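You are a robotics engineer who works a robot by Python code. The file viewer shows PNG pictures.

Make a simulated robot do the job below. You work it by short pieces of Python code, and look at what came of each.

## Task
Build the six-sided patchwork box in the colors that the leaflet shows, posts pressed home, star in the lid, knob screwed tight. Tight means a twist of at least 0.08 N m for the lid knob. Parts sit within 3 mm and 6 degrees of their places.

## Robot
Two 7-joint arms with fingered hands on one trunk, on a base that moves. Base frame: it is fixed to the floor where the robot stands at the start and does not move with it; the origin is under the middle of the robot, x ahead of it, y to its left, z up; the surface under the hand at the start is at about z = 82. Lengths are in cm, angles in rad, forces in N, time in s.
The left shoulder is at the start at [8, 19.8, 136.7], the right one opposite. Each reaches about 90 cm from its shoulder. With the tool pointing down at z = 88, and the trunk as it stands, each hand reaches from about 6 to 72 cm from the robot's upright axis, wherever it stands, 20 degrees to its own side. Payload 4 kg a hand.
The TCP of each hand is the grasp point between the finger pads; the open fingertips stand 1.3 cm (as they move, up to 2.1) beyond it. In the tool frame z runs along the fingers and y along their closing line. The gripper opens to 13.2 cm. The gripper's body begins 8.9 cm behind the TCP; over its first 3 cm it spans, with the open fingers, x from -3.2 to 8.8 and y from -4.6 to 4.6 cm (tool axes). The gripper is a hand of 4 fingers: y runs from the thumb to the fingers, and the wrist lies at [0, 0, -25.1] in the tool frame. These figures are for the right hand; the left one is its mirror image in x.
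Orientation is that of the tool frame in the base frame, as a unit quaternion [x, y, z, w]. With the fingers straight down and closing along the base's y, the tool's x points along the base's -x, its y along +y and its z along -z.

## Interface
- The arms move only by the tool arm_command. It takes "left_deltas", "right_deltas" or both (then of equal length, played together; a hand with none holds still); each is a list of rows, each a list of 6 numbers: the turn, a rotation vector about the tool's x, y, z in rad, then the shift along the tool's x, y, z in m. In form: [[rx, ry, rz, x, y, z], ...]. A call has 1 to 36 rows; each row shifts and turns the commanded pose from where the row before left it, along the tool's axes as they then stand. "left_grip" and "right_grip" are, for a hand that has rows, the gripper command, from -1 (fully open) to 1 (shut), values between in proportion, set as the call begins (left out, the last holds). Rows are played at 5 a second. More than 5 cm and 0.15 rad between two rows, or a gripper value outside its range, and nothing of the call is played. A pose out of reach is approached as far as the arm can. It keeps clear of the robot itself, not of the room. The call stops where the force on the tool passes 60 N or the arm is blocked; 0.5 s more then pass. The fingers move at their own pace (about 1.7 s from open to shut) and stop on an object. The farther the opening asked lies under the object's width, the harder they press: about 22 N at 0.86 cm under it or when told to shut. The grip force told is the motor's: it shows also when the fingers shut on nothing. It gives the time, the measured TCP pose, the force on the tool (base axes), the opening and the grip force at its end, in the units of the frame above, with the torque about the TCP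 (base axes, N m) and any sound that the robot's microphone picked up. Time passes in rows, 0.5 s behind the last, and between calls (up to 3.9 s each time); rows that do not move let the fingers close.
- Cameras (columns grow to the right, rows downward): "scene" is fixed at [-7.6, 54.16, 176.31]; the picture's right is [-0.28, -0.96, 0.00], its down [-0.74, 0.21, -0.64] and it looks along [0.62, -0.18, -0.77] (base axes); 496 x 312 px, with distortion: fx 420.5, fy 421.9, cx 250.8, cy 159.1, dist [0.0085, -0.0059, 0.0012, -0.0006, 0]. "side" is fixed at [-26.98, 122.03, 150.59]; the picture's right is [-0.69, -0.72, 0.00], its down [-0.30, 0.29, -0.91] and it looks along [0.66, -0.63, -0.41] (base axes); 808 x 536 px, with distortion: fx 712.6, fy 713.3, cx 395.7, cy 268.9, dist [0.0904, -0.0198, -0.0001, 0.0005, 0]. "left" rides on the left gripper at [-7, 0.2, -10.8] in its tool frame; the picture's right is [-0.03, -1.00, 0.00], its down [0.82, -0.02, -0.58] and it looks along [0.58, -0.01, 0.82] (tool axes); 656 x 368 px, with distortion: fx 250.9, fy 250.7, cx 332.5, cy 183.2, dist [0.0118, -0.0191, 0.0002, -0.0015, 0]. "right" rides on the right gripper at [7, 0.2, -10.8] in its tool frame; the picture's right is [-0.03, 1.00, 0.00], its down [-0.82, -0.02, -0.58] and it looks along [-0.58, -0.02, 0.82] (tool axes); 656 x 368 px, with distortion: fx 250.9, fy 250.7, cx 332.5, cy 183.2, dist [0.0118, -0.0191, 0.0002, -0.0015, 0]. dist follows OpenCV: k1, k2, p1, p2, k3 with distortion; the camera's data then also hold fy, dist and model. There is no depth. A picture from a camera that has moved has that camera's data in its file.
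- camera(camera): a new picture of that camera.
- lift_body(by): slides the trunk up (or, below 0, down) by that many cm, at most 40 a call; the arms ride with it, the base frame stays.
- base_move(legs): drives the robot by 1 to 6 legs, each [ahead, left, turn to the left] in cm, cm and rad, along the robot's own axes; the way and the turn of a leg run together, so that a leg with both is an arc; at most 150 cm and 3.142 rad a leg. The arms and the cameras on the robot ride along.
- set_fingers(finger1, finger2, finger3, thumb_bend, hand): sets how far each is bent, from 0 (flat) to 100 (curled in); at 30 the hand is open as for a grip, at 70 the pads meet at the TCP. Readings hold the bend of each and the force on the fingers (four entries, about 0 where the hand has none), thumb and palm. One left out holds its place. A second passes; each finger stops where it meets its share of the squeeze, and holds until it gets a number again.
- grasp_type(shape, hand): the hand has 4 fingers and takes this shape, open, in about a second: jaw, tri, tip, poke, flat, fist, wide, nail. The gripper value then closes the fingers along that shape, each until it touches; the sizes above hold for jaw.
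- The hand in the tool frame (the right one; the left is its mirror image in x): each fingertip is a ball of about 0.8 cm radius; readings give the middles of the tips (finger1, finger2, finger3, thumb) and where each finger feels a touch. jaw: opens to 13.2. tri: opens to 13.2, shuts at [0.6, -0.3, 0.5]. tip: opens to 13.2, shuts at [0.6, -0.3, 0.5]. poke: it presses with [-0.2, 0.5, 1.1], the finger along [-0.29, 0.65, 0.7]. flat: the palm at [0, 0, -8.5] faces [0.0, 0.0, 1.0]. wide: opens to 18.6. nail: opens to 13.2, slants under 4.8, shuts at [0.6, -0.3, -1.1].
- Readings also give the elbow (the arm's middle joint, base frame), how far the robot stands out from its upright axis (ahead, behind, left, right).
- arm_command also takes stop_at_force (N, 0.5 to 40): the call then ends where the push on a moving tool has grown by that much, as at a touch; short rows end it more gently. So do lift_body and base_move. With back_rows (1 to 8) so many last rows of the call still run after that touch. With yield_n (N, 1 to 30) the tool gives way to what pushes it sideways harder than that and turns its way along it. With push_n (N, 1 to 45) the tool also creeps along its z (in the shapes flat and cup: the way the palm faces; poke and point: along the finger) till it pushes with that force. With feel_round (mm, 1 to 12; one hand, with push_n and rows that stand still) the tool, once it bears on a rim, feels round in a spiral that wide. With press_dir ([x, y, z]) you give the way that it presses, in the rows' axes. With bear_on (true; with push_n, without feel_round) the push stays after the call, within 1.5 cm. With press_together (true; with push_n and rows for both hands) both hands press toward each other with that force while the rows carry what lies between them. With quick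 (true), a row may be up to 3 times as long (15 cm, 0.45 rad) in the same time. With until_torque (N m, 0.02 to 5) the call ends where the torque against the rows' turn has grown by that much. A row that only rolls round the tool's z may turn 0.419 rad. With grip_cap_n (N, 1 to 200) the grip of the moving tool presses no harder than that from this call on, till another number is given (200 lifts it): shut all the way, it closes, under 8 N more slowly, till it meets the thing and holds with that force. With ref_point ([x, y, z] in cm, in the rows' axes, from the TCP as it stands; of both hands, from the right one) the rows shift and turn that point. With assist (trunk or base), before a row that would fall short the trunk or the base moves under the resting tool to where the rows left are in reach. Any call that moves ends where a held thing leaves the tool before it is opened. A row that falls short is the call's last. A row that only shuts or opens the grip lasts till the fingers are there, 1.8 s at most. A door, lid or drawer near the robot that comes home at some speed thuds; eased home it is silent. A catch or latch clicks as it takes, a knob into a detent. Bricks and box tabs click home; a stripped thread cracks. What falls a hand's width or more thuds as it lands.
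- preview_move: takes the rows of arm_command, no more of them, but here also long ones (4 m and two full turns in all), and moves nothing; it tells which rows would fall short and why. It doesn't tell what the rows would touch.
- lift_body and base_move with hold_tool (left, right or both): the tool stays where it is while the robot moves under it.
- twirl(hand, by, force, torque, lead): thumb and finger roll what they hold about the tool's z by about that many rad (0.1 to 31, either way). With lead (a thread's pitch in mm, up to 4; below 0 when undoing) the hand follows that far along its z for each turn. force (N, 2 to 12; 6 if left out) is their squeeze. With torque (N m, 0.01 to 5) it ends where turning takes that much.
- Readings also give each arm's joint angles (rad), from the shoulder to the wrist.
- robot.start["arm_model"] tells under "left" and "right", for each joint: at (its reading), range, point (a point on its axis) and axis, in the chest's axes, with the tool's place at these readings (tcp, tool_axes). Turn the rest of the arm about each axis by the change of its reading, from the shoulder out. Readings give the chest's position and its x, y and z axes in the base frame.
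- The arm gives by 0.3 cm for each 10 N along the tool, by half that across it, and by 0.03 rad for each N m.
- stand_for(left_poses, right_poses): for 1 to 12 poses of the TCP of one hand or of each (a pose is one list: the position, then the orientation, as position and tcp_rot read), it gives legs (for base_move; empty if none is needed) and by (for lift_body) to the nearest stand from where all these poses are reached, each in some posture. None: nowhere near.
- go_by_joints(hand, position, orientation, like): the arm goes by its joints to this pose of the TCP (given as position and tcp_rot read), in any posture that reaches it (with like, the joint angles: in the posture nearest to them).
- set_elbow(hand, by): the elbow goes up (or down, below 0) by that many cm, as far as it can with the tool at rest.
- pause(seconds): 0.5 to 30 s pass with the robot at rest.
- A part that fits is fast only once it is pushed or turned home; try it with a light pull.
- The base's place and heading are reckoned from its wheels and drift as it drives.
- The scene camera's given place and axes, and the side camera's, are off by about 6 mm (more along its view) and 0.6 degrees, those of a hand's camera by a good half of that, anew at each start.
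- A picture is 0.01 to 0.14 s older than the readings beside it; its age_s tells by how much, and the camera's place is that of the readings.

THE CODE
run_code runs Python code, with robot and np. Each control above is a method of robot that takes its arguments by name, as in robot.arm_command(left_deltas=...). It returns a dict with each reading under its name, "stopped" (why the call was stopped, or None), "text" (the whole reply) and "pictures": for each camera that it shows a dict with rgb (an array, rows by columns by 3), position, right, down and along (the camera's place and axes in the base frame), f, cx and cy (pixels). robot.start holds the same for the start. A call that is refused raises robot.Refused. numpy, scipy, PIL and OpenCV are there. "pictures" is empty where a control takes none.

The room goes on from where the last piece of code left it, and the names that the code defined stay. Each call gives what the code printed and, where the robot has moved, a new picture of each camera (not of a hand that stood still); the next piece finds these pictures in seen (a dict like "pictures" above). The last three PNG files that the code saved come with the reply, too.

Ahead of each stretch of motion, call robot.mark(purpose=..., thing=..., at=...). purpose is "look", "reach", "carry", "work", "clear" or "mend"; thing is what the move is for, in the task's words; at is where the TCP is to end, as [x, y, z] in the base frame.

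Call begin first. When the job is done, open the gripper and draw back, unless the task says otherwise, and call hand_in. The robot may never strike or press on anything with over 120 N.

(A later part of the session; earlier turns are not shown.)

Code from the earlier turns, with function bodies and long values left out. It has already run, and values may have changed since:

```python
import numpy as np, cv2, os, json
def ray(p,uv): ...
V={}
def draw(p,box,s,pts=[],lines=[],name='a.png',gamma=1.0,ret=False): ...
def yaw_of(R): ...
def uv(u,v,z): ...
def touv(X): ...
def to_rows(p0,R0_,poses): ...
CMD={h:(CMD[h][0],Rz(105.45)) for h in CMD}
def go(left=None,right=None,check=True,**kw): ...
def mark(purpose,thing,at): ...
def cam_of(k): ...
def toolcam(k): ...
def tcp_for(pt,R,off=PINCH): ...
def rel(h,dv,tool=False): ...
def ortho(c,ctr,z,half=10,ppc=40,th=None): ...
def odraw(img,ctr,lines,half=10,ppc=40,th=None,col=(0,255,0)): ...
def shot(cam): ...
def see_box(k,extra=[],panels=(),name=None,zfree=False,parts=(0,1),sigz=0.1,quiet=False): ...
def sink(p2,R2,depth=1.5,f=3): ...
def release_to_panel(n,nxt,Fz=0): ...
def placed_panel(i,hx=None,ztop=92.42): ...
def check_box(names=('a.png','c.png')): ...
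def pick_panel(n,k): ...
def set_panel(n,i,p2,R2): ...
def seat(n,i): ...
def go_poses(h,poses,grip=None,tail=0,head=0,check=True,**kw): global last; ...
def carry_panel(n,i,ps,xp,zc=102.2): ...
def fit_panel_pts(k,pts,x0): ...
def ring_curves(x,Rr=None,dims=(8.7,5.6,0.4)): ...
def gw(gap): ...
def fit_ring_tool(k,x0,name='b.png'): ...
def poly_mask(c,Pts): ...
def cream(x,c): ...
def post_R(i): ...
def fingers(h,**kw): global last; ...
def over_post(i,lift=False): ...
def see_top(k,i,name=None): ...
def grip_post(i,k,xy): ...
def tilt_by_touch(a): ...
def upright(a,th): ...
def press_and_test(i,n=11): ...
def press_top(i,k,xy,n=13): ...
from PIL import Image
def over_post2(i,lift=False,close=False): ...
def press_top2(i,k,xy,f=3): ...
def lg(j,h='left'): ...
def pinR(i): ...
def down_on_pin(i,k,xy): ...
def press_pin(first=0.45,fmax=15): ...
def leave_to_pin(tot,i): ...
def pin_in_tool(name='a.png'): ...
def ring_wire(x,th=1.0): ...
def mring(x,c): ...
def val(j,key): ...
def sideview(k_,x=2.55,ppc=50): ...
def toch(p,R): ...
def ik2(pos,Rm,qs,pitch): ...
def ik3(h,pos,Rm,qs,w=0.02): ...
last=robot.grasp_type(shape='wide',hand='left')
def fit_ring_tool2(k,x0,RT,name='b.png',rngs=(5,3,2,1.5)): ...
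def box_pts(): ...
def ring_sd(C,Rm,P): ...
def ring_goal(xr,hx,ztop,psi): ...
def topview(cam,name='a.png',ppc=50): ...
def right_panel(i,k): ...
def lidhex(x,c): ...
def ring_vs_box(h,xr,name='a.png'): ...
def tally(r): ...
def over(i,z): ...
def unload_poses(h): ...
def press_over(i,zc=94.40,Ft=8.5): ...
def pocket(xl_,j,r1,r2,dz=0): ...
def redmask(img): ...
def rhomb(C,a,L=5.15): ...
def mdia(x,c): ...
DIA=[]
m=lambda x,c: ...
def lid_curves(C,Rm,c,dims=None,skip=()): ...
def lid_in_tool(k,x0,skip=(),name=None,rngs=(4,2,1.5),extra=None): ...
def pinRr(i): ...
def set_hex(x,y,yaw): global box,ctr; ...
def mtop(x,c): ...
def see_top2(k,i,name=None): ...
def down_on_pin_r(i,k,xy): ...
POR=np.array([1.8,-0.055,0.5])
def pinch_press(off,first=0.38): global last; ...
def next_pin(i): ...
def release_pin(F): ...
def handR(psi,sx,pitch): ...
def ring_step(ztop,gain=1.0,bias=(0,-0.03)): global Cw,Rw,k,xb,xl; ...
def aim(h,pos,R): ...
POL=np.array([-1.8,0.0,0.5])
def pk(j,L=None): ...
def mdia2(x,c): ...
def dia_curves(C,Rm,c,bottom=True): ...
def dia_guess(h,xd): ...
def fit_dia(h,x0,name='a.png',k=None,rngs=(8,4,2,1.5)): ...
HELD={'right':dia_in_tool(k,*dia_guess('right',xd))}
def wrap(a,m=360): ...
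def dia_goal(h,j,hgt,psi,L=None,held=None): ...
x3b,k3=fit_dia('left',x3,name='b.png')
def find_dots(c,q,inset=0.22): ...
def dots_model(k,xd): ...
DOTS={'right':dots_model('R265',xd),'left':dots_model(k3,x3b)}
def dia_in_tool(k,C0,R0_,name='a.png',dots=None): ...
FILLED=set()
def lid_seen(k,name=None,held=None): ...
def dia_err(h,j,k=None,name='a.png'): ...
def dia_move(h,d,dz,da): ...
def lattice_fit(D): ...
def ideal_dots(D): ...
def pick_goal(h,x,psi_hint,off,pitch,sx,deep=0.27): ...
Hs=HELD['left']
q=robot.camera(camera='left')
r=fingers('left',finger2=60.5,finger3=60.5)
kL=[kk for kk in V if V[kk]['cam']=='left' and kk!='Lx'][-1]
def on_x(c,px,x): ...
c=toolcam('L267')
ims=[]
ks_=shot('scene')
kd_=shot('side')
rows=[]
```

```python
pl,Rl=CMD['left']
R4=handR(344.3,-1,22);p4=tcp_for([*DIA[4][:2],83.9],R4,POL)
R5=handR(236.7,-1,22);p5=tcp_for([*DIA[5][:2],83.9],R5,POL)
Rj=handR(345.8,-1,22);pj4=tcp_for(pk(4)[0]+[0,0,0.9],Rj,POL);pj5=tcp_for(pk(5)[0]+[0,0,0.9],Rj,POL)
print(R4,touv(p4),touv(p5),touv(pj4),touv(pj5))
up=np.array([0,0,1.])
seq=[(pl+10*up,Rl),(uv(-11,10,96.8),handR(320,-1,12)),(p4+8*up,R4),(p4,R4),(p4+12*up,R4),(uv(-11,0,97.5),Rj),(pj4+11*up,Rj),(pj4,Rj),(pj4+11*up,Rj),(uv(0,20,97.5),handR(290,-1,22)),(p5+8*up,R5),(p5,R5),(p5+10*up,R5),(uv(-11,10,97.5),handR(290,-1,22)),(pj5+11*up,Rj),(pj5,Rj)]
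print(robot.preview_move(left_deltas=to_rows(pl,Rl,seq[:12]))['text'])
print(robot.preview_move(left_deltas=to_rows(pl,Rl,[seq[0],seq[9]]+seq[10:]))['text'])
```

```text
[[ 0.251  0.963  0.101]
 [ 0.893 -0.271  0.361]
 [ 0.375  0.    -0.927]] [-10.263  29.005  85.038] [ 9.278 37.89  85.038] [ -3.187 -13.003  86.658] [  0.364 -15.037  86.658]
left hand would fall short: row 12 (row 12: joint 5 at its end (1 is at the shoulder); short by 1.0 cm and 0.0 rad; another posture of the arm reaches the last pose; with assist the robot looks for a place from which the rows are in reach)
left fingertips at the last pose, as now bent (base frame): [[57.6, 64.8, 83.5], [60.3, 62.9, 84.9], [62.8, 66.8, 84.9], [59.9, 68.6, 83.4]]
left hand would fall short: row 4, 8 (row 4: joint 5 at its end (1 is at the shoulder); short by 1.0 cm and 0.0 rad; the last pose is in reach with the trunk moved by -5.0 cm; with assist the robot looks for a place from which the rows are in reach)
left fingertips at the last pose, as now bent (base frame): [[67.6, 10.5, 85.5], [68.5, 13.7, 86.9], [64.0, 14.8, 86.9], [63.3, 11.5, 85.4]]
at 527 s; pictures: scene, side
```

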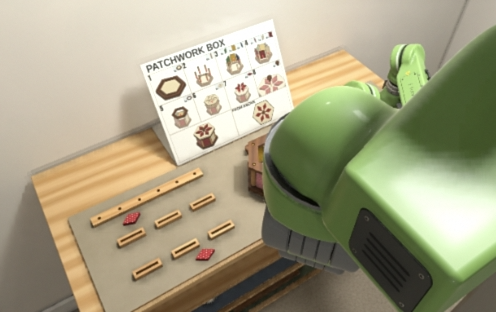

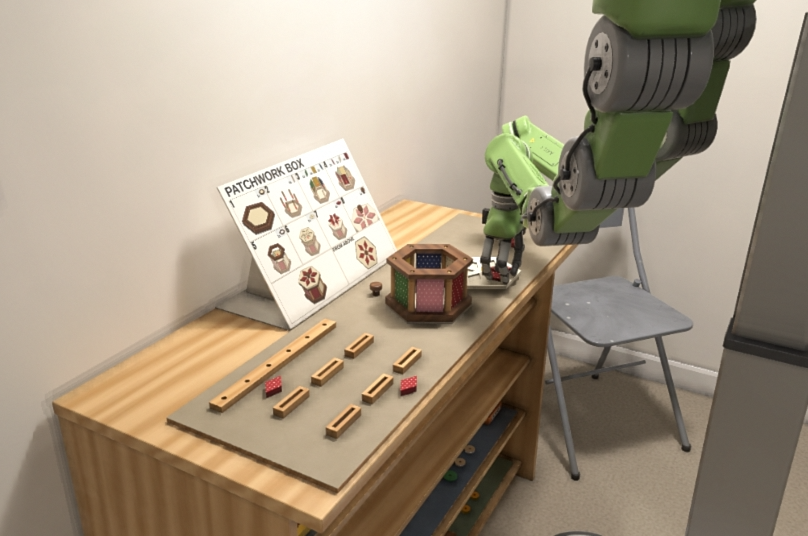

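```python
for psi,pt in[(236.7,20),(236.7,18),(416.7,22),(416.7,19),(416.7,15)]:
    R5=handR(psi,-1,pt);p5=tcp_for([*DIA[5][:2],83.9],R5,POL)
    Rj=handR(345.8,-1,pt);pj5=tcp_for(pk(5)[0]+[0,0,0.9],Rj,POL);mid=handR((psi+345.8)/2,-1,pt)
    t=robot.preview_move(left_deltas=to_rows(pl,Rl,[(pl+10*up,Rl),(uv(0,20,97.5),mid),(p5+8*up,R5),(p5,R5),(p5+10*up,R5),(uv(-11,10,97.5),mid),(pj5+11*up,Rj),(pj5+3*up,Rj),(pj5,Rj)]))['text']
    print(psi,pt,t.split('\n')[0])
print([ (j['at'],j['range']) for j in robot.start['arm_model']['left']['joints']] if 'joints' in robot.start['arm_model']['left'] else robot.start['arm_model']['left'])
print(last['left_joint angles'])
```

```text
236.7 20 every row is in reach
236.7 18 every row is in reach
416.7 22 left hand would fall short: row 9 (row 9: joint 7 at its end (1 is at the shoulder); short by 1.1 cm and 0.0 rad; the last pose is in reach with the trunk moved by -5.0 cm; with assist the robot looks for a place from which the rows are in reach)
416.7 19 every row is in reach
416.7 15 every row is in reach
{'at': [1.2535, -0.81332, 1.40691, 1.44566, 1.92196, 2.78013, 2.23856], 'range': [[-1.8675, 1.8675], [-1.15192, 2.16421], [-0.45379, 1.65806], [0.03491, 2.56563], [-2.86234, 2.86234], [-2.86234, 2.86234], [-3.00197, 3.00197]], 'point': [[7.72, 19.6, 10.05], [7.74, 19.61, 0.05], [3.96, 8.03, -11.51], [7.84, 19.81, -23.4], [11.06, 29.63, -22.19], [16.82, 47.21, -12.79], [16.84, 47.22, -19.79]], 'axis': [[-0.0019, -0.001, 1.0], [0.9501, -0.312, 0.0015], [0.9501, -0.312, 0.0015], [0.9501, -0.312, 0.0015], [-0.2775, -0.8473, -0.4529], [-0.5377, -0.6804, 0.498], [-0.0028, -0.001, 1.0]], 'slides': [False, False, False, False, False, False, False], 'tcp': [16.89, 47.24, -37.93], 'tool_axes': [[-1.0, 0.0002, -0.0028], [0.0002, 1.0, 0.001],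 [0.0028, 0.001, -1.0]]}
[-0.908, 0.405, 0.258, 1.058, 2.419, 2.128, 1.749]
at 527 s; pictures: scene, side
```

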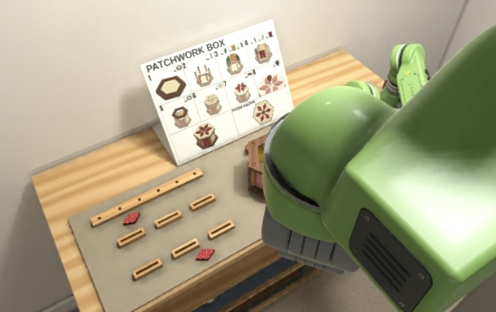

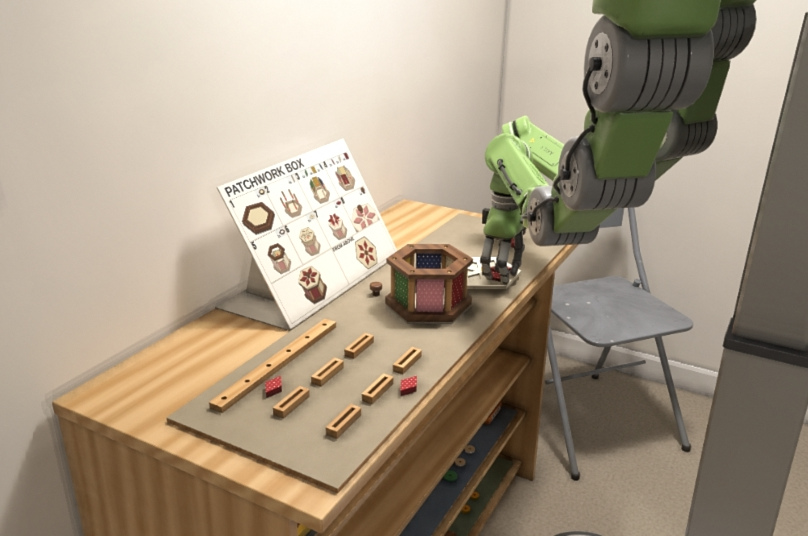

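```python
R4=handR(344.3,-1,20);p4=tcp_for([*DIA[4][:2],83.9],R4,POL)
WL=[(pl+[0,0,10.4],Rl),(uv(-10.5,-5,97),handR(300,-1,5)),(uv(-10.5,14,96.8),handR(330,-1,15)),(p4+[0,0,6.5],R4),(p4+[0,0,3],R4)]
gr=dia_goal('right',1,0.7,45.8);pr,Rr=CMD['right'];print(gr[0],yaw_of(gr[1]))
WR=[(pr+[0,0,3.6],Rr),(np.r_[gr[0][:2],pr[2]+3.8],gr[1]),gr]
mark('carry','diamond',gr[0])
r=go(left=WL,right=WR,step=3.8,rstep=0.13,rad=2.0,grip_cap_n=4);tally(r)
d,hh,da,Lw=dia_err('right',1)
x4,k4=fit_dia('left',DIA[4],name='b.png')
```

```text
[64.926  3.234 86.589] 44.977087533593185
left rows 17 cmd [43.868 52.39  87.985] est-cmd [-0.225 -0.206 -0.35 ] yaw 344.29 tilt [ 5.267 18.526]
right rows 17 cmd [64.926  3.234 86.589] est-cmd [ 0.154 -0.001  0.157] yaw 45.65 tilt [ 2.736 -2.342]
t=531.7 stopped=None
 left pos [43.8, 52.13, 87.67] F [0.0, -0.2, 0.0] T [-0.01, 0.01, -0.02] gap 2.87 gf 0.0 ff [0.0, 0.1, 0.0, 0.0, 0.1, 0.1]
 right pos [65.06, 3.33, 86.71] F [0.3, 0.1, 0.1] T [0.01, 0.0, 0.0] gap 1.97 gf 4.7 ff [4.2, 0.0, 0.0, 0.1, 4.3, 0.1]
  right_touch: [[1.77, 1.4, 0.52], None, None, [1.79, -1.22, 0.59]]
  left joints allow a turn about the tool's z of: [5.236, -1.047]
  right joints allow a turn about the tool's z of: [1.396, -4.712]
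dia in tool [1.853 0.013 0.183] sd [0.016 0.002 0.038] [0.593 0.461 0.111] n 12 rms 0.05 | world [63.776  4.528 86.447] ang -74.20 tilt [-0.084 -0.756]
lid [62.688  8.344 84.578] yaw 15.79 tilt [ 0.122 -0.055] n 94 med 0.06 sd [0.006 0.008 0.009]
to pocket (world) [ 0.026 -0.14 ] bottom over lid 0.63 turn -0.02
fit [43.585 50.979 84.16   1.806  5.2    1.206] n 69 med res px 0.14
deg 103.46258030022689
at 532 s; pictures: scene, right, left, side, a.png, b.png
```

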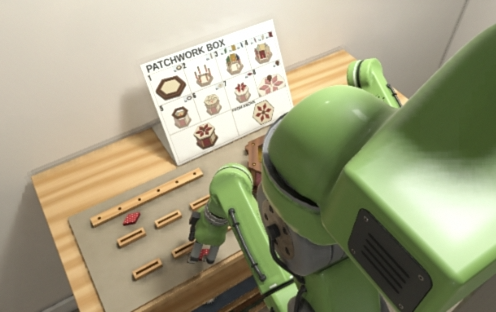

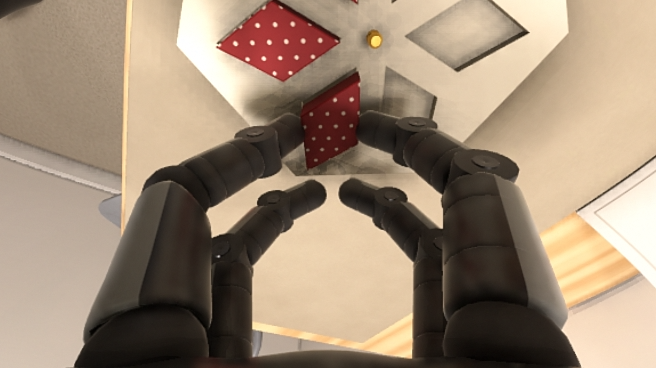

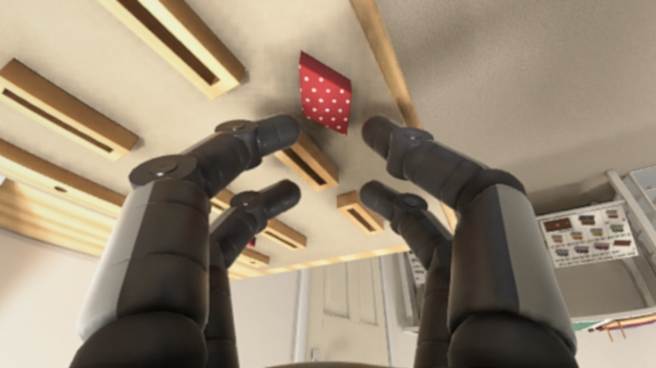

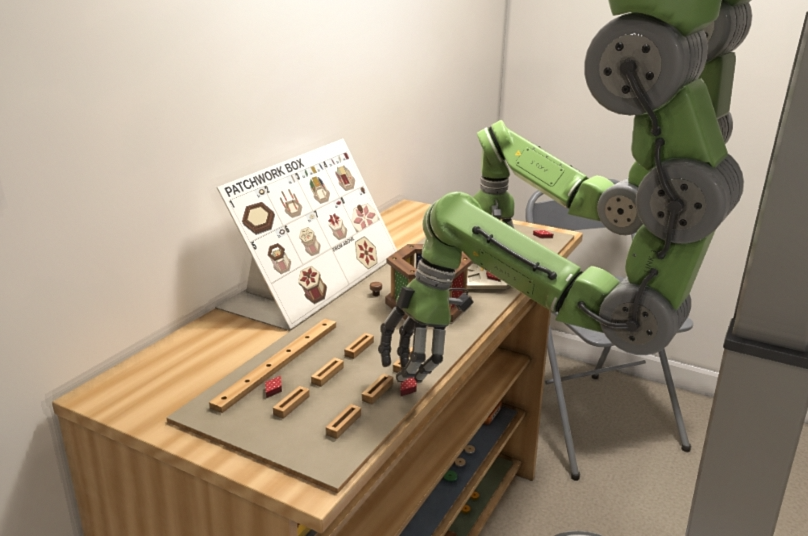

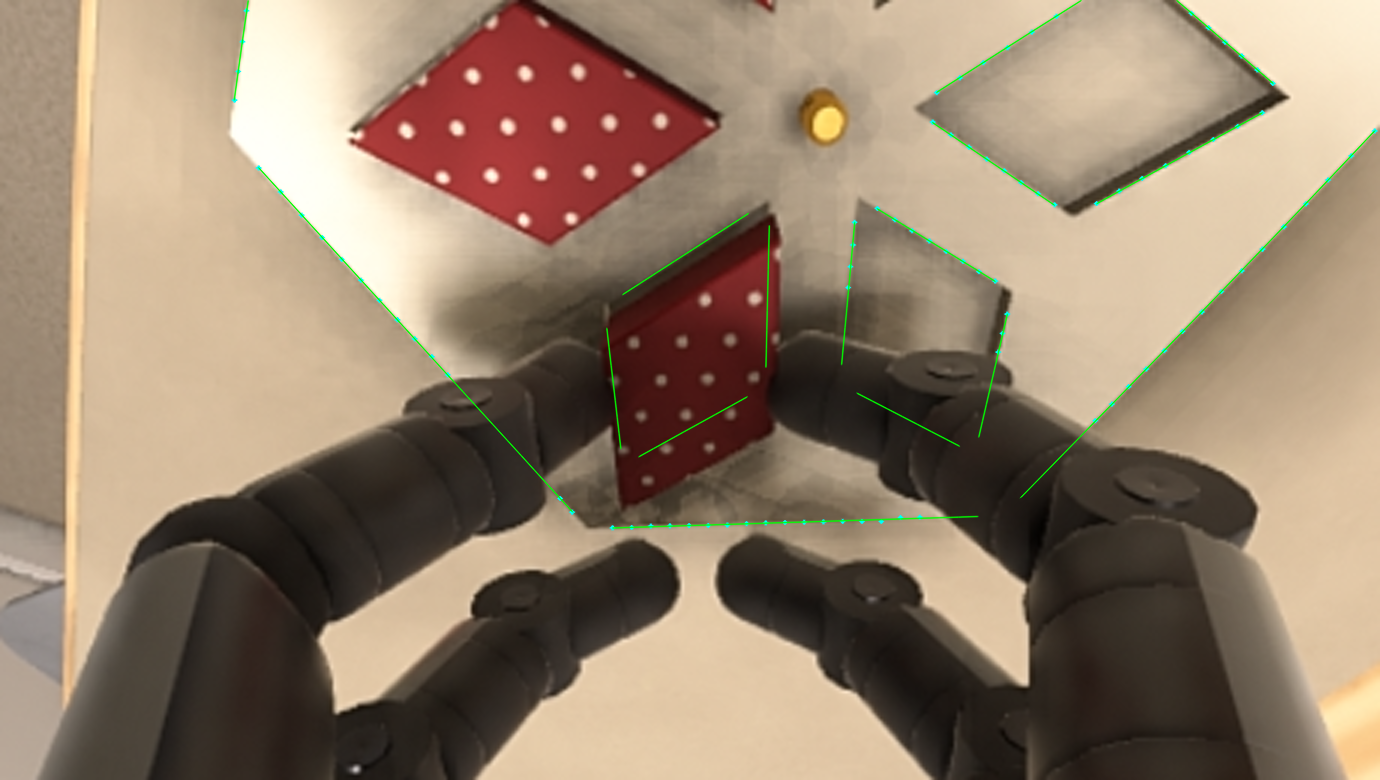

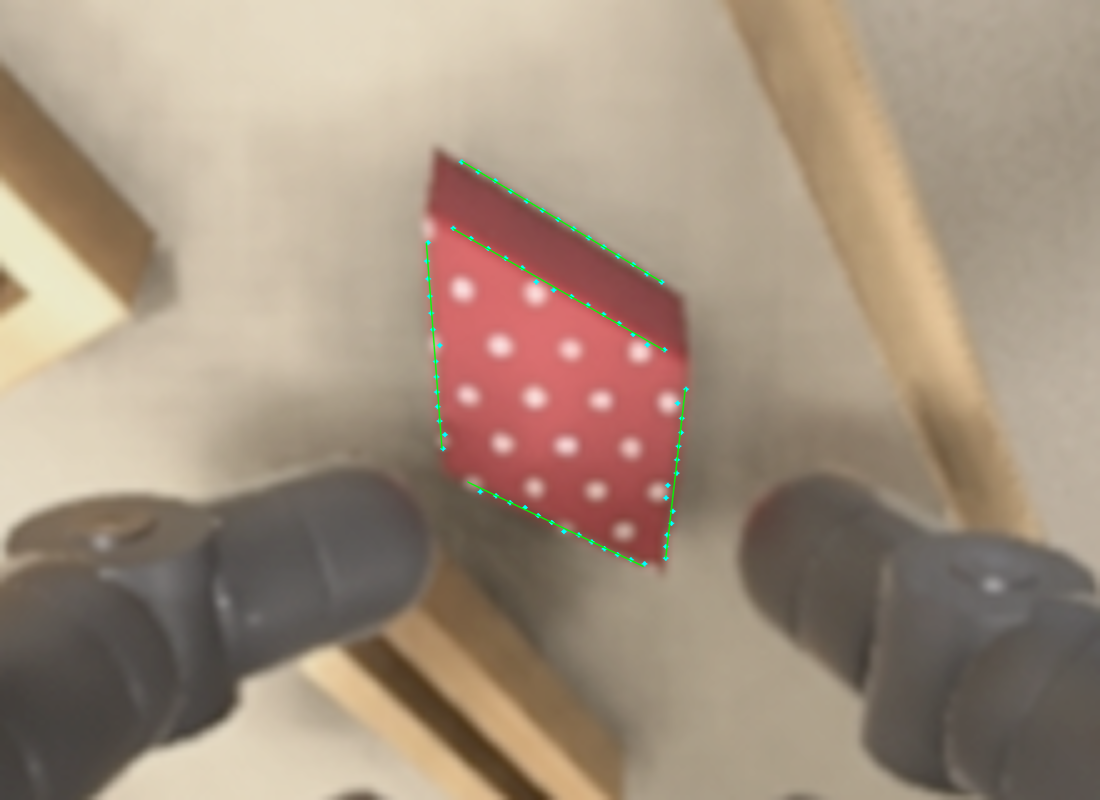

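```python
DT=1.21
gr=dia_move('right',d,-(hh+0.04-0.12),da)
gl=pick_goal('left',x4,344,POL,20,-1,0.22);print(gl[0],yaw_of(gl[1]))
mark('carry','diamond',gr[0])
r=go(left=[(gl[0]+[0,0,1.8],gl[1]),gl],right=[(gr[0]+[0,0,0.3],gr[1]),gr],lgrip=gw(3.5),step=0.9,rad=0.3,grip_cap_n=4);tally(r)
d,hh,da,Lw=dia_err('right',1,name=None)
x4b,k4=fit_dia('left',x4,name='b.png');print(dia_guess('left',x4b)[0],r['left_fingertips'])
```

```text
[44.243 52.643 85.376] 343.4741599693558
left rows 5 cmd [44.243 52.643 85.376] est-cmd [-0.183 -0.216 -0.356] yaw 343.79 tilt [ 5.449 18.918]
right rows 5 cmd [64.951  3.094 86.044] est-cmd [ 0.036 -0.048  0.25 ] yaw 45.59 tilt [ 2.723 -2.356]
t=533.0 stopped=None
 left pos [43.97, 52.36, 85.03] F [0.4, -0.6, 1.1] T [-0.01, -0.02, 0.02] gap 3.56 gf 0.1 ff [0.7, 0.0, 0.1, 0.0, 0.0, 0.0]
 right pos [64.94, 3.22, 86.24] F [0.0, -0.1, -0.2] T [-0.02, 0.01, 0.01] gap 1.97 gf 4.0 ff [4.3, 0.0, 0.0, 0.0, 4.2, 0.0]
  left_touch: [[-2.3, 2.53, 1.36], None, None, None]
  right_touch: [[1.76, 1.43, 0.47], None, None, [1.78, -1.25, 0.48]]
  left joints allow a turn about the tool's z of: [5.061, -1.047]
  right joints allow a turn about the tool's z of: [1.396, -4.712]
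dia in tool [1.853 0.013 0.183] sd [0.016 0.002 0.037] [0.601 0.462 0.11 ] n 12 rms 0.05 | world [63.684  4.342 85.994] ang -74.24 tilt [-0.065 -0.721]
lid [62.597  8.362 84.629] yaw 15.79 tilt [ 0.14 -0.07] n 83 med 0.07 sd [0.006 0.008 0.009]
to pocket (world) [0.026 0.066] bottom over lid 0.16 turn 0.03
fit [43.593 51.    84.17   1.805  5.2    1.192] n 68 med res px 0.13
deg 103.39895434955172
[-1.701 -0.049  0.282] [[-1.79, 2.42, 0.52], [1.82, 2.48, 0.52], [1.75, -2.47, 0.47], [-1.91, -2.54, 0.46]]
at 533 s; pictures: scene, right, left, side, b.png
```

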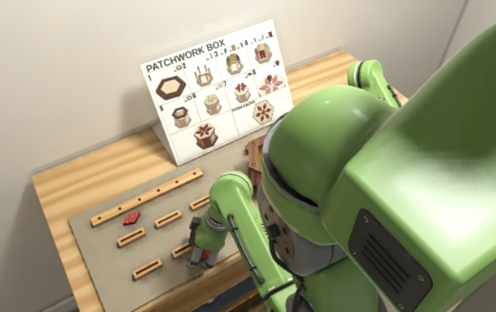

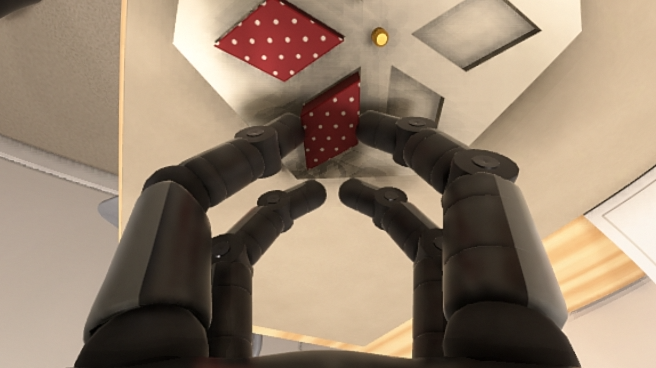

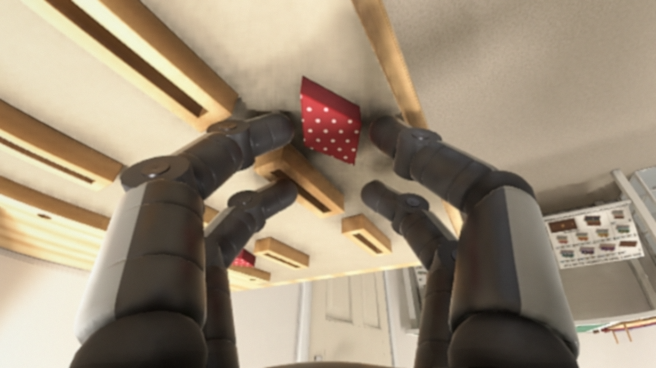

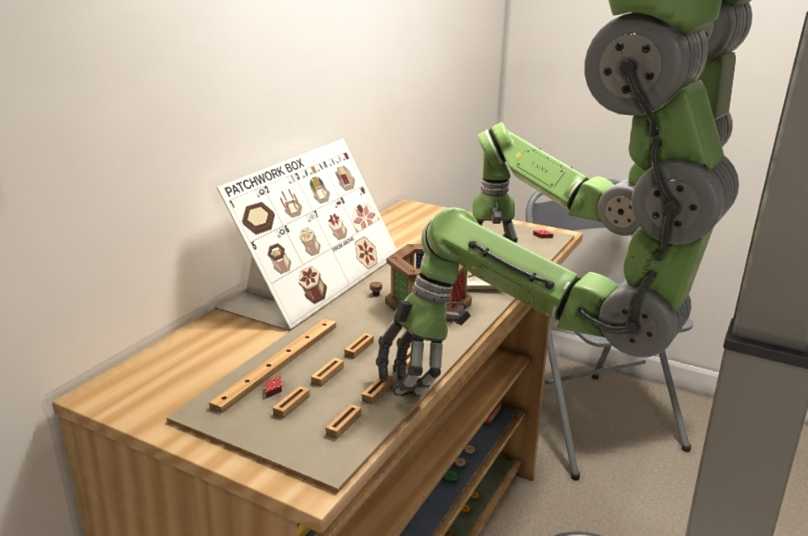

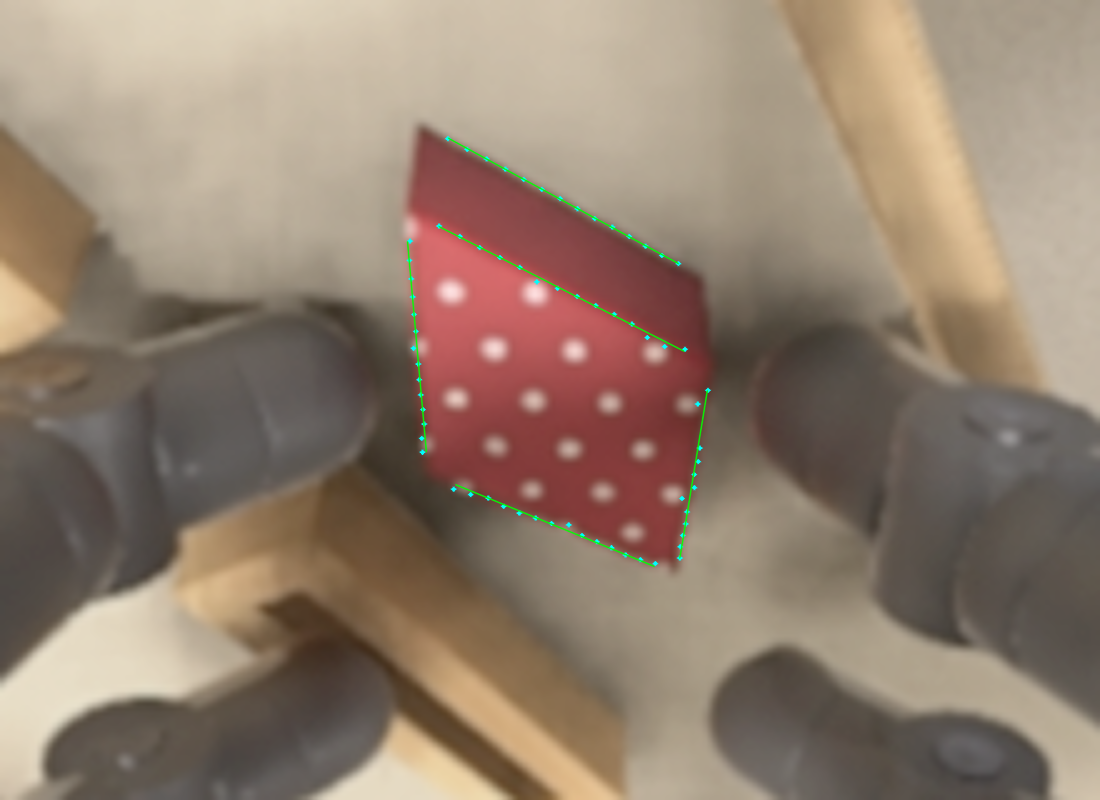

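```python
gr=dia_move('right',d*0.7,-(hh+0.04),0)
r=go(left=[rel('left',[0,0,0.07])],right=[gr],lgrip=gw(1.6),n=2,tail=2,grip_cap_n=4);tally(r)
d,hh,da,Lw=dia_err('right',1,name='a.png')
DOTS['left']=ideal_dots(dots_model(k4,x4b))
k=shot('left');g0=dia_guess('left',x4b);HELD['left']=dia_in_tool(k,g0[0]*[1,0,1]+[0,-0.05,0],g0[1],name='b.png');print(r['left_fingertips'])
```

```text
left rows 2 cmd [44.243 52.643 85.446] est-cmd [-0.121 -0.416 -0.269] yaw 343.69 tilt [ 5.531 18.988]
right rows 2 cmd [64.969  3.14  85.841] est-cmd [ 0.126 -0.034  0.246] yaw 45.67 tilt [ 2.835 -2.382]
t=534.2 stopped=None
 left pos [44.12, 52.25, 85.23] F [3.0, -0.4, -0.2] T [-0.04, -0.03, -0.07] gap 2.19 gf 3.7 ff [3.9, 3.0, 0.0, 0.1, 3.9, 0.0]
 right pos [65.07, 3.21, 86.01] F [-0.3, 0.9, 0.8] T [0.0, 0.0, 0.01] gap 1.97 gf 3.5 ff [4.2, 0.0, 0.0, 0.1, 4.4, 0.0]
  left_mean force: [1.77, 0.22, 0.09]
  left_touch: [[-1.73, 1.32, 0.52], [1.48, 2.0, 1.39], None, [-1.93, -1.27, 0.51]]
  right_mean force: [-0.07, 0.03, 0.0]
  right_touch: [[1.75, 1.4, 0.45], None, None, [1.94, -1.32, 0.55]]
  left joints allow a turn about the tool's z of: [5.061, -1.047]
  right joints allow a turn about the tool's z of: [1.396, -4.712]
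dia in tool [1.853 0.013 0.183] sd [0.016 0.002 0.037] [0.589 0.458 0.111] n 12 rms 0.05 | world [63.791  4.401 85.785] ang -74.16 tilt [-0.178 -0.701]
lid [62.609  8.383 84.643] yaw 15.83 tilt [ 0.002 -0.028] n 81 med 0.07 sd [0.006 0.008 0.008]
to pocket (world) [-0.069  0.03 ] bottom over lid -0.07 turn -0.01
dia in tool [-1.682  0.022  0.364] sd [0.016 0.002 0.034] [0.314 0.28  0.123] n 12 rms 0.04 | world [43.734 50.827 84.255] ang 103.84 tilt [-0.129  0.237]
[[-1.79, 1.9, 0.55], [1.76, 2.13, 0.66], [1.81, -1.39, 0.32], [-1.9, -1.86, 0.47]]
at 534 s; pictures: scene, left, side, a.png, b.png
```

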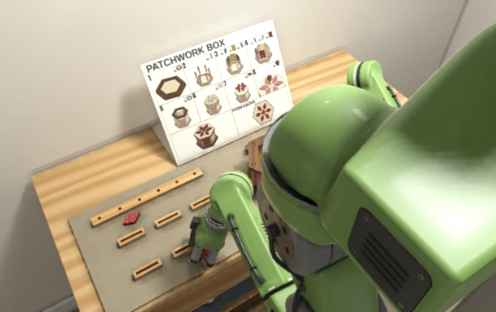

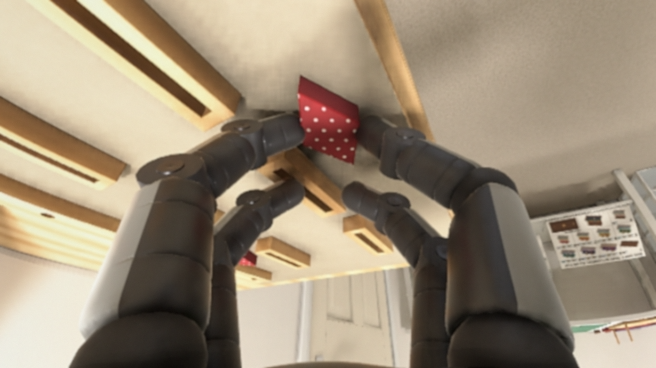

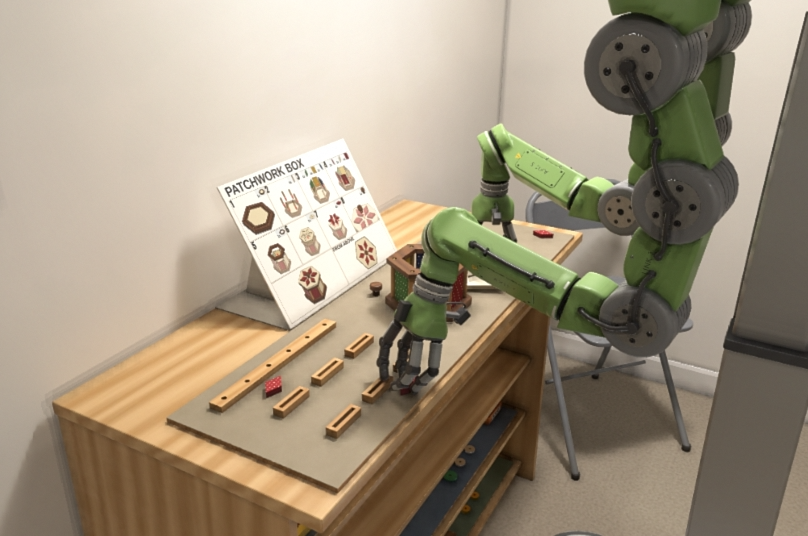

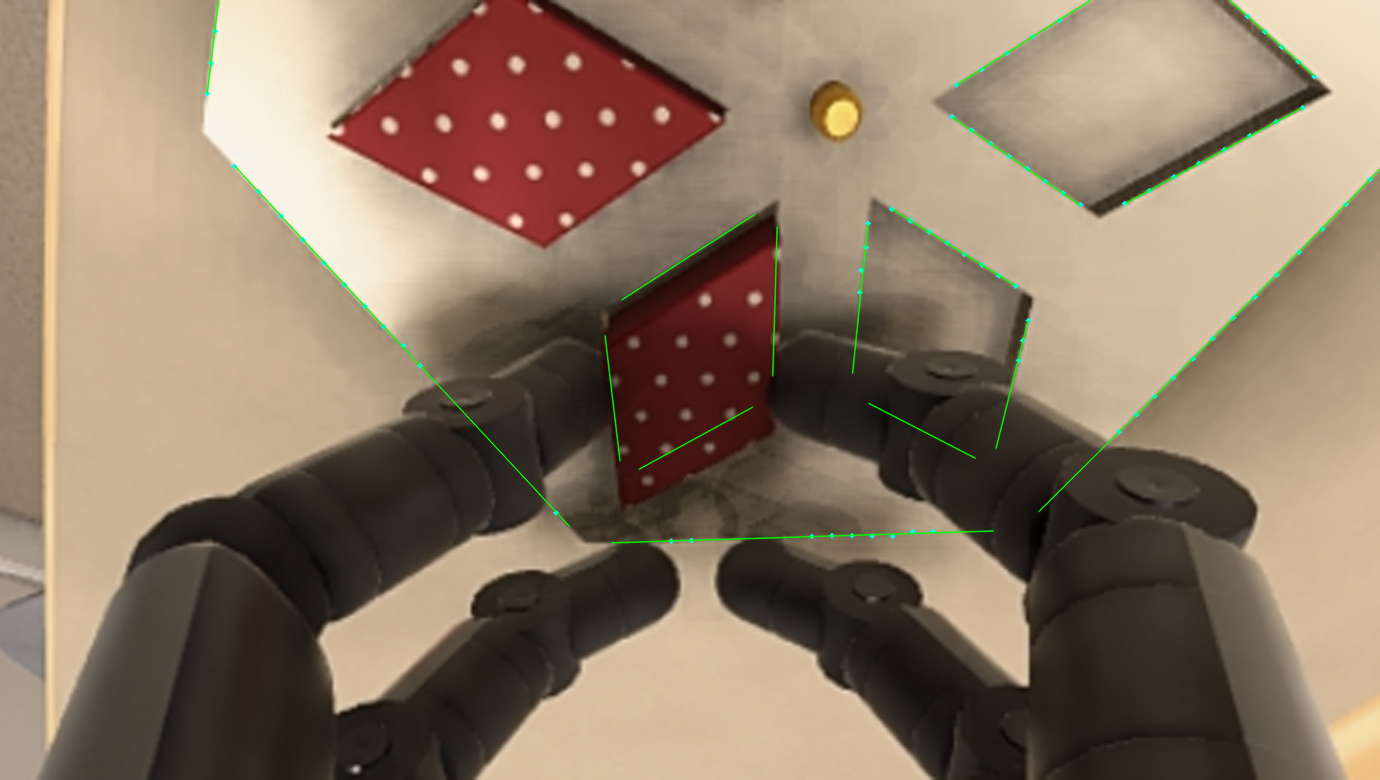

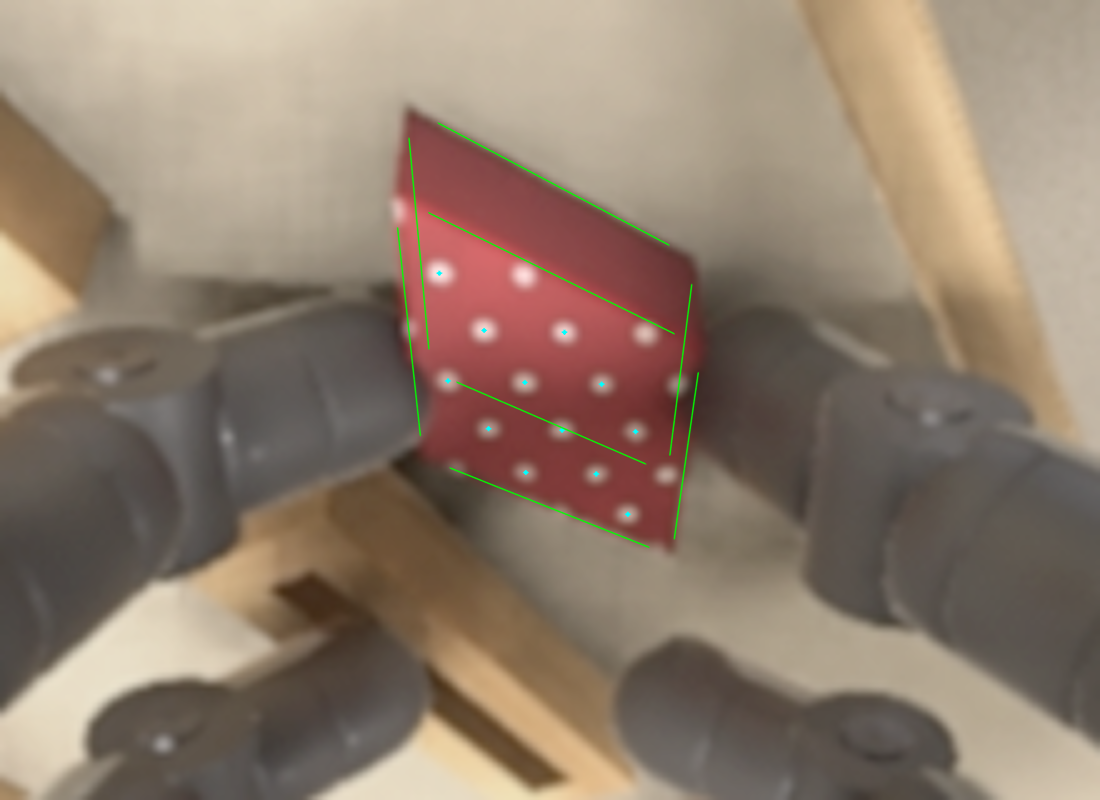

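```python
gr=dia_move('right',np.array([-0.03,0.012,0]),-0.03,0)
r=go(left=[rel('left',[0,0,2.5])],right=[gr],n=3,tail=1,grip_cap_n=4);tally(r)
d,hh,da,Lw=dia_err('right',1,name=None)
if np.linalg.norm(d)<0.075:
    mark('clear','diamond',CMD['right'][0]+[0,0,0.1])
    r=go(right=[rel('right',[0,0,0.1])],rgrip=gw(3.5),n=1,tail=1,grip_cap_n=4);tally(r)
    Hs=HELD['right'];HELD['right']=(Hs[0]+[0,0,0.6],Hs[1])
    d,hh,da,Lw=dia_err('right',1)
k=shot('left');HELD['left']=dia_in_tool(k,*HELD['left'],name='b.png')
```

```text
left rows 3 cmd [44.243 52.643 87.946] est-cmd [-0.243 -0.33  -0.399] yaw 343.72 tilt [ 5.509 18.823]
right rows 3 cmd [64.939  3.152 85.811] est-cmd [0.054 0.047 0.304] yaw 45.66 tilt [ 2.864 -2.327]
t=535.2 stopped=None
 left pos [43.97, 52.29, 87.54] F [-0.2, -1.1, 0.5] T [-0.05, -0.01, 0.02] gap 2.28 gf 2.7 ff [3.0, 0.1, 0.0, 0.0, 2.9, 0.0]
 right pos [65.01, 3.22, 86.1] F [-0.2, 0.5, 1.1] T [0.01, 0.01, 0.0] gap 1.97 gf 4.2 ff [4.2, 0.0, 0.1, 0.0, 4.9, 0.0]
  left_touch: [[-1.78, 1.22, 0.47], None, None, [-1.88, -1.25, 0.47]]
  right_touch: [[1.78, 1.43, 0.49], None, None, [1.9, -1.4, 0.67]]
  left joints allow a turn about the tool's z of: [5.061, -1.047]
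  right joints allow a turn about the tool's z of: [1.396, -4.712]
dia in tool [1.854 0.014 0.182] sd [0.016 0.002 0.037] [0.586 0.455 0.111] n 12 rms 0.05 | world [63.69   4.495 85.815] ang -74.16 tilt [-0.228 -0.776]
lid [62.586  8.443 84.684] yaw 15.75 tilt [-0.039 -0.083] n 83 med 0.06 sd [0.006 0.008 0.008]
to pocket (world) [ 0.003 -0.007] bottom over lid -0.07 turn -0.09
right rows 1 cmd [64.939  3.152 85.911] est-cmd [ 0.159 -0.13   0.245] yaw 45.69 tilt [ 2.883 -2.38 ]
t=536.1 stopped=None
 right pos [65.02, 3.08, 86.16] F [-0.2, -0.5, -0.1] T [0.0, 0.0, -0.02] gap 2.64 gf 0.0 ff [0.0, 0.1, 0.1, 0.0, 0.0, 0.0]
  left_touch: [[-1.81, 1.29, 0.48], None, None, [-1.92, -1.33, 0.56]]
  right joints allow a turn about the tool's z of: [1.396, -4.712]
dia in tool [ 1.921 -0.012  0.747] sd [0.015 0.002 0.037] [0.512 0.462 0.111] n 12 rms 0.04 | world [63.757  4.323 85.285] ang -73.75 tilt [ 0.322 -0.239]
lid [62.643  8.303 84.658] yaw 15.71 tilt [-0.071  0.01 ] n 86 med 0.06 sd [0.006 0.008 0.008]
to pocket (world) [0.002 0.035] bottom over lid -0.58 turn -0.54
dia in tool [-1.678  0.01   0.353] sd [0.016 0.002 0.035] [0.444 0.303 0.174] n 12 rms 0.06 | world [43.619 50.915 86.637] ang 103.48 tilt [-1.048  0.697]
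at 536 s; pictures: scene, right, left, side, a.png, b.png
```

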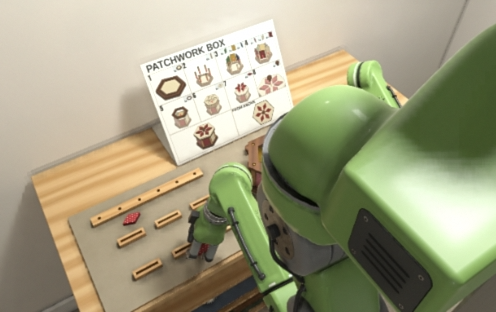

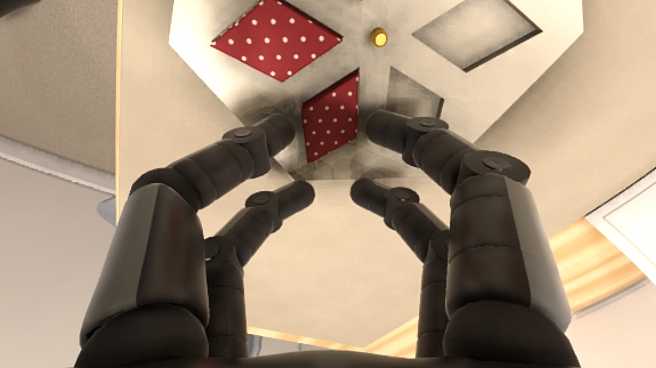

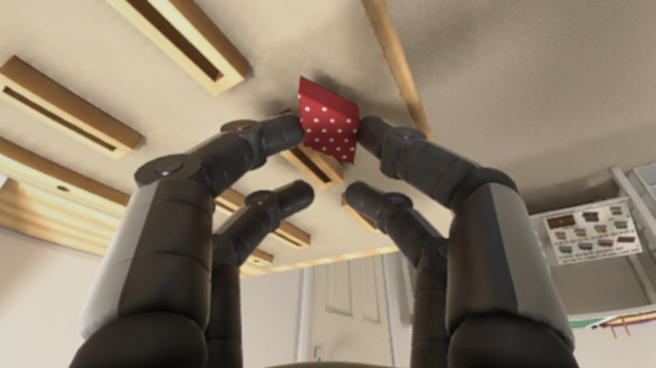

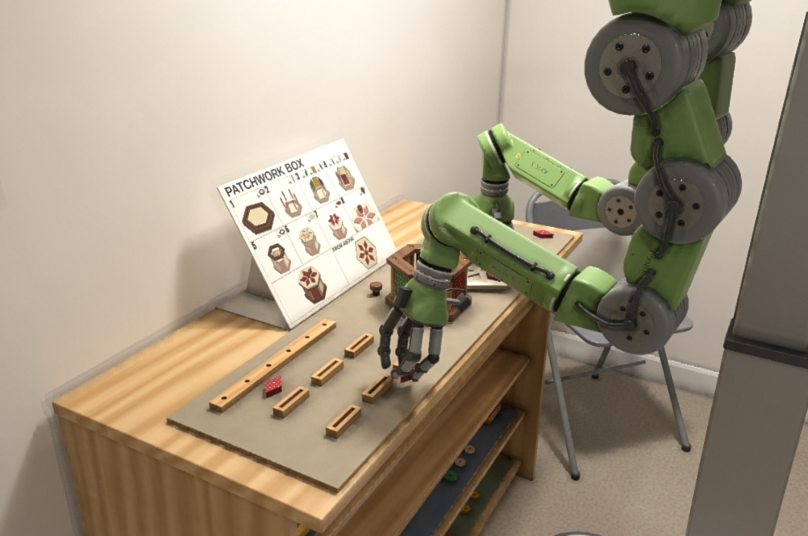

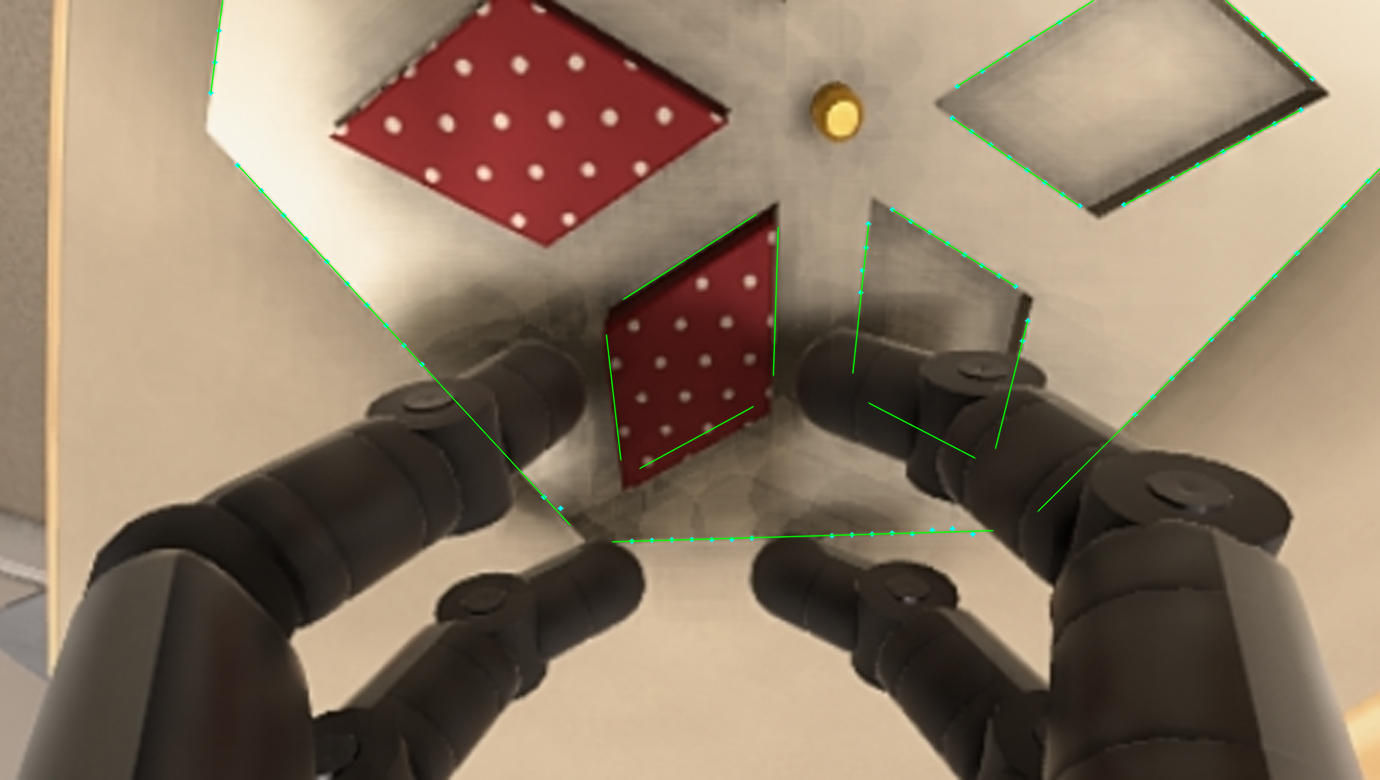

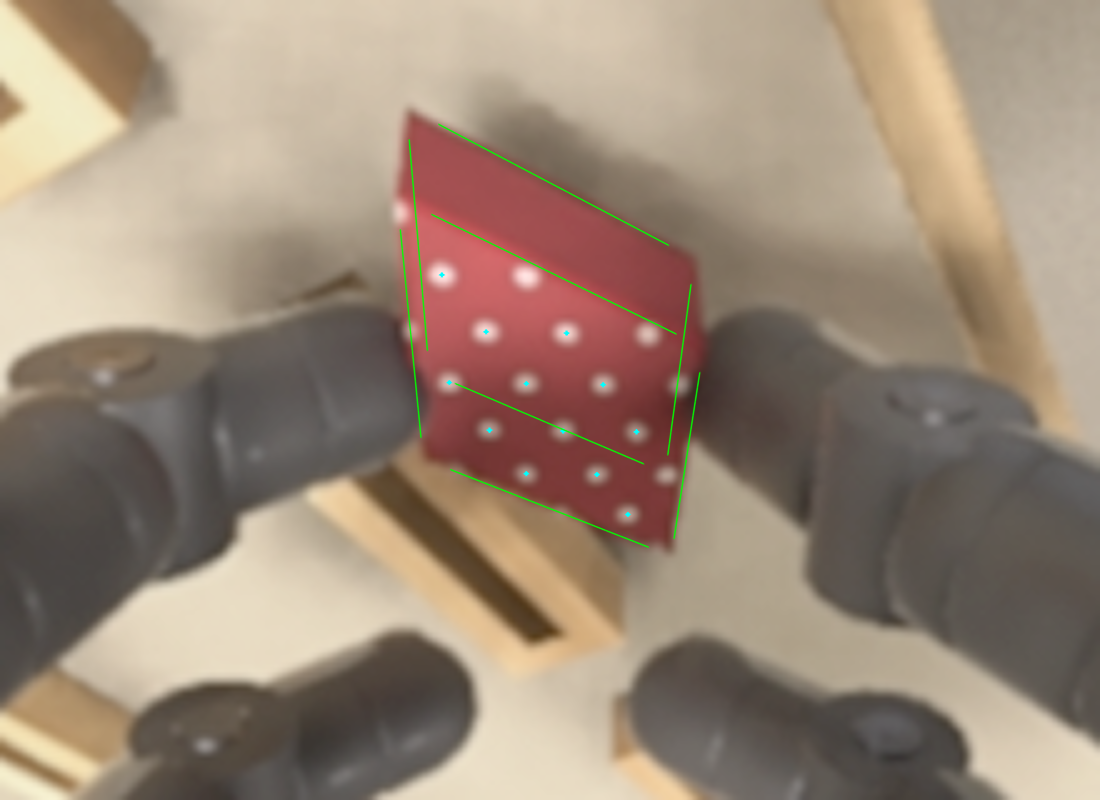

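```python
FILLED.add(1)
gl=dia_goal('left',4,0.9,345.8);pl,Rl=CMD['left'];print(touv(gl[0]),yaw_of(gl[1]))
WL=[(uv(-10.3,24,97.3),Rl),(uv(-10,-6,97.8),gl[1]),(uv(-4.5,-15,97.3),gl[1]),(gl[0]+[0,-0.5,3],gl[1]),gl]
pr,Rr=CMD['right'];R2=handR(np.degrees(DIA[2][3])+120,1,4);p2=tcp_for([*DIA[2][:2],87.0],R2,POR)
WR=[(pr+[0,0,3],Rr),(np.r_[p2[:2],89.3],R2),(p2,R2)]
mark('carry','diamond',gl[0])
r=go(left=WL,right=WR,step=3.4,rstep=0.12,rad=2.0,grip_cap_n=4);tally(r)
d,hh,da,Lw=dia_err('left',4)
x2,k2=fit_dia('right',DIA[2],name='b.png')
```

```text
[ -2.91  -12.762  88.038] 345.7947715226761
left rows 19 cmd [62.172 14.101 88.038] est-cmd [ 0.006 -0.325 -0.126] yaw 345.93 tilt [ 4.979 18.814]
right rows 19 cmd [ 68.084 -19.733  87.624] est-cmd [ 0.22  -0.042  0.304] yaw 139.99 tilt [2.75  2.579]
t=540.9 stopped=None
 left pos [62.09, 13.78, 87.99] F [-0.3, -0.6, -0.6] T [0.0, 0.04, 0.0] gap 2.23 gf 2.5 ff [2.8, 0.1, 0.2, 0.0, 2.7, 0.0]
 right pos [68.25, -19.72, 87.91] F [0.0, 0.2, -0.8] T [0.0, 0.02, 0.03] gap 3.49 gf 0.0 ff [0.1, 0.0, 0.0, 0.0, 0.0, 0.0]
  left_touch: [[-1.75, 1.45, 0.51], None, None, [-1.9, -1.23, 0.52]]
  left joints allow a turn about the tool's z of: [5.934, -0.175]
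  right joints allow a turn about the tool's z of: [3.665, -2.443]
dia in tool [-1.668  0.054  0.389] sd [0.017 0.002 0.038] [0.295 0.274 0.124] n 12 rms 0.05 | world [61.884 12.368 86.98 ] ang 105.94 tilt [-0.542  0.794]
lid [62.651  8.416 84.636] yaw 15.52 tilt [-0.191  0.05 ] n 88 med 0.22 sd [0.005 0.011 0.008]
to pocket (world) [-0.344  0.01 ] bottom over lid 1.14 turn -0.43
fit [ 67.047 -21.109  84.248   0.34    5.2     1.21 ] n 56 med res px 0.13
deg 19.504108520464992
at 541 s; pictures: scene, right, left, side, a.png, b.png
```

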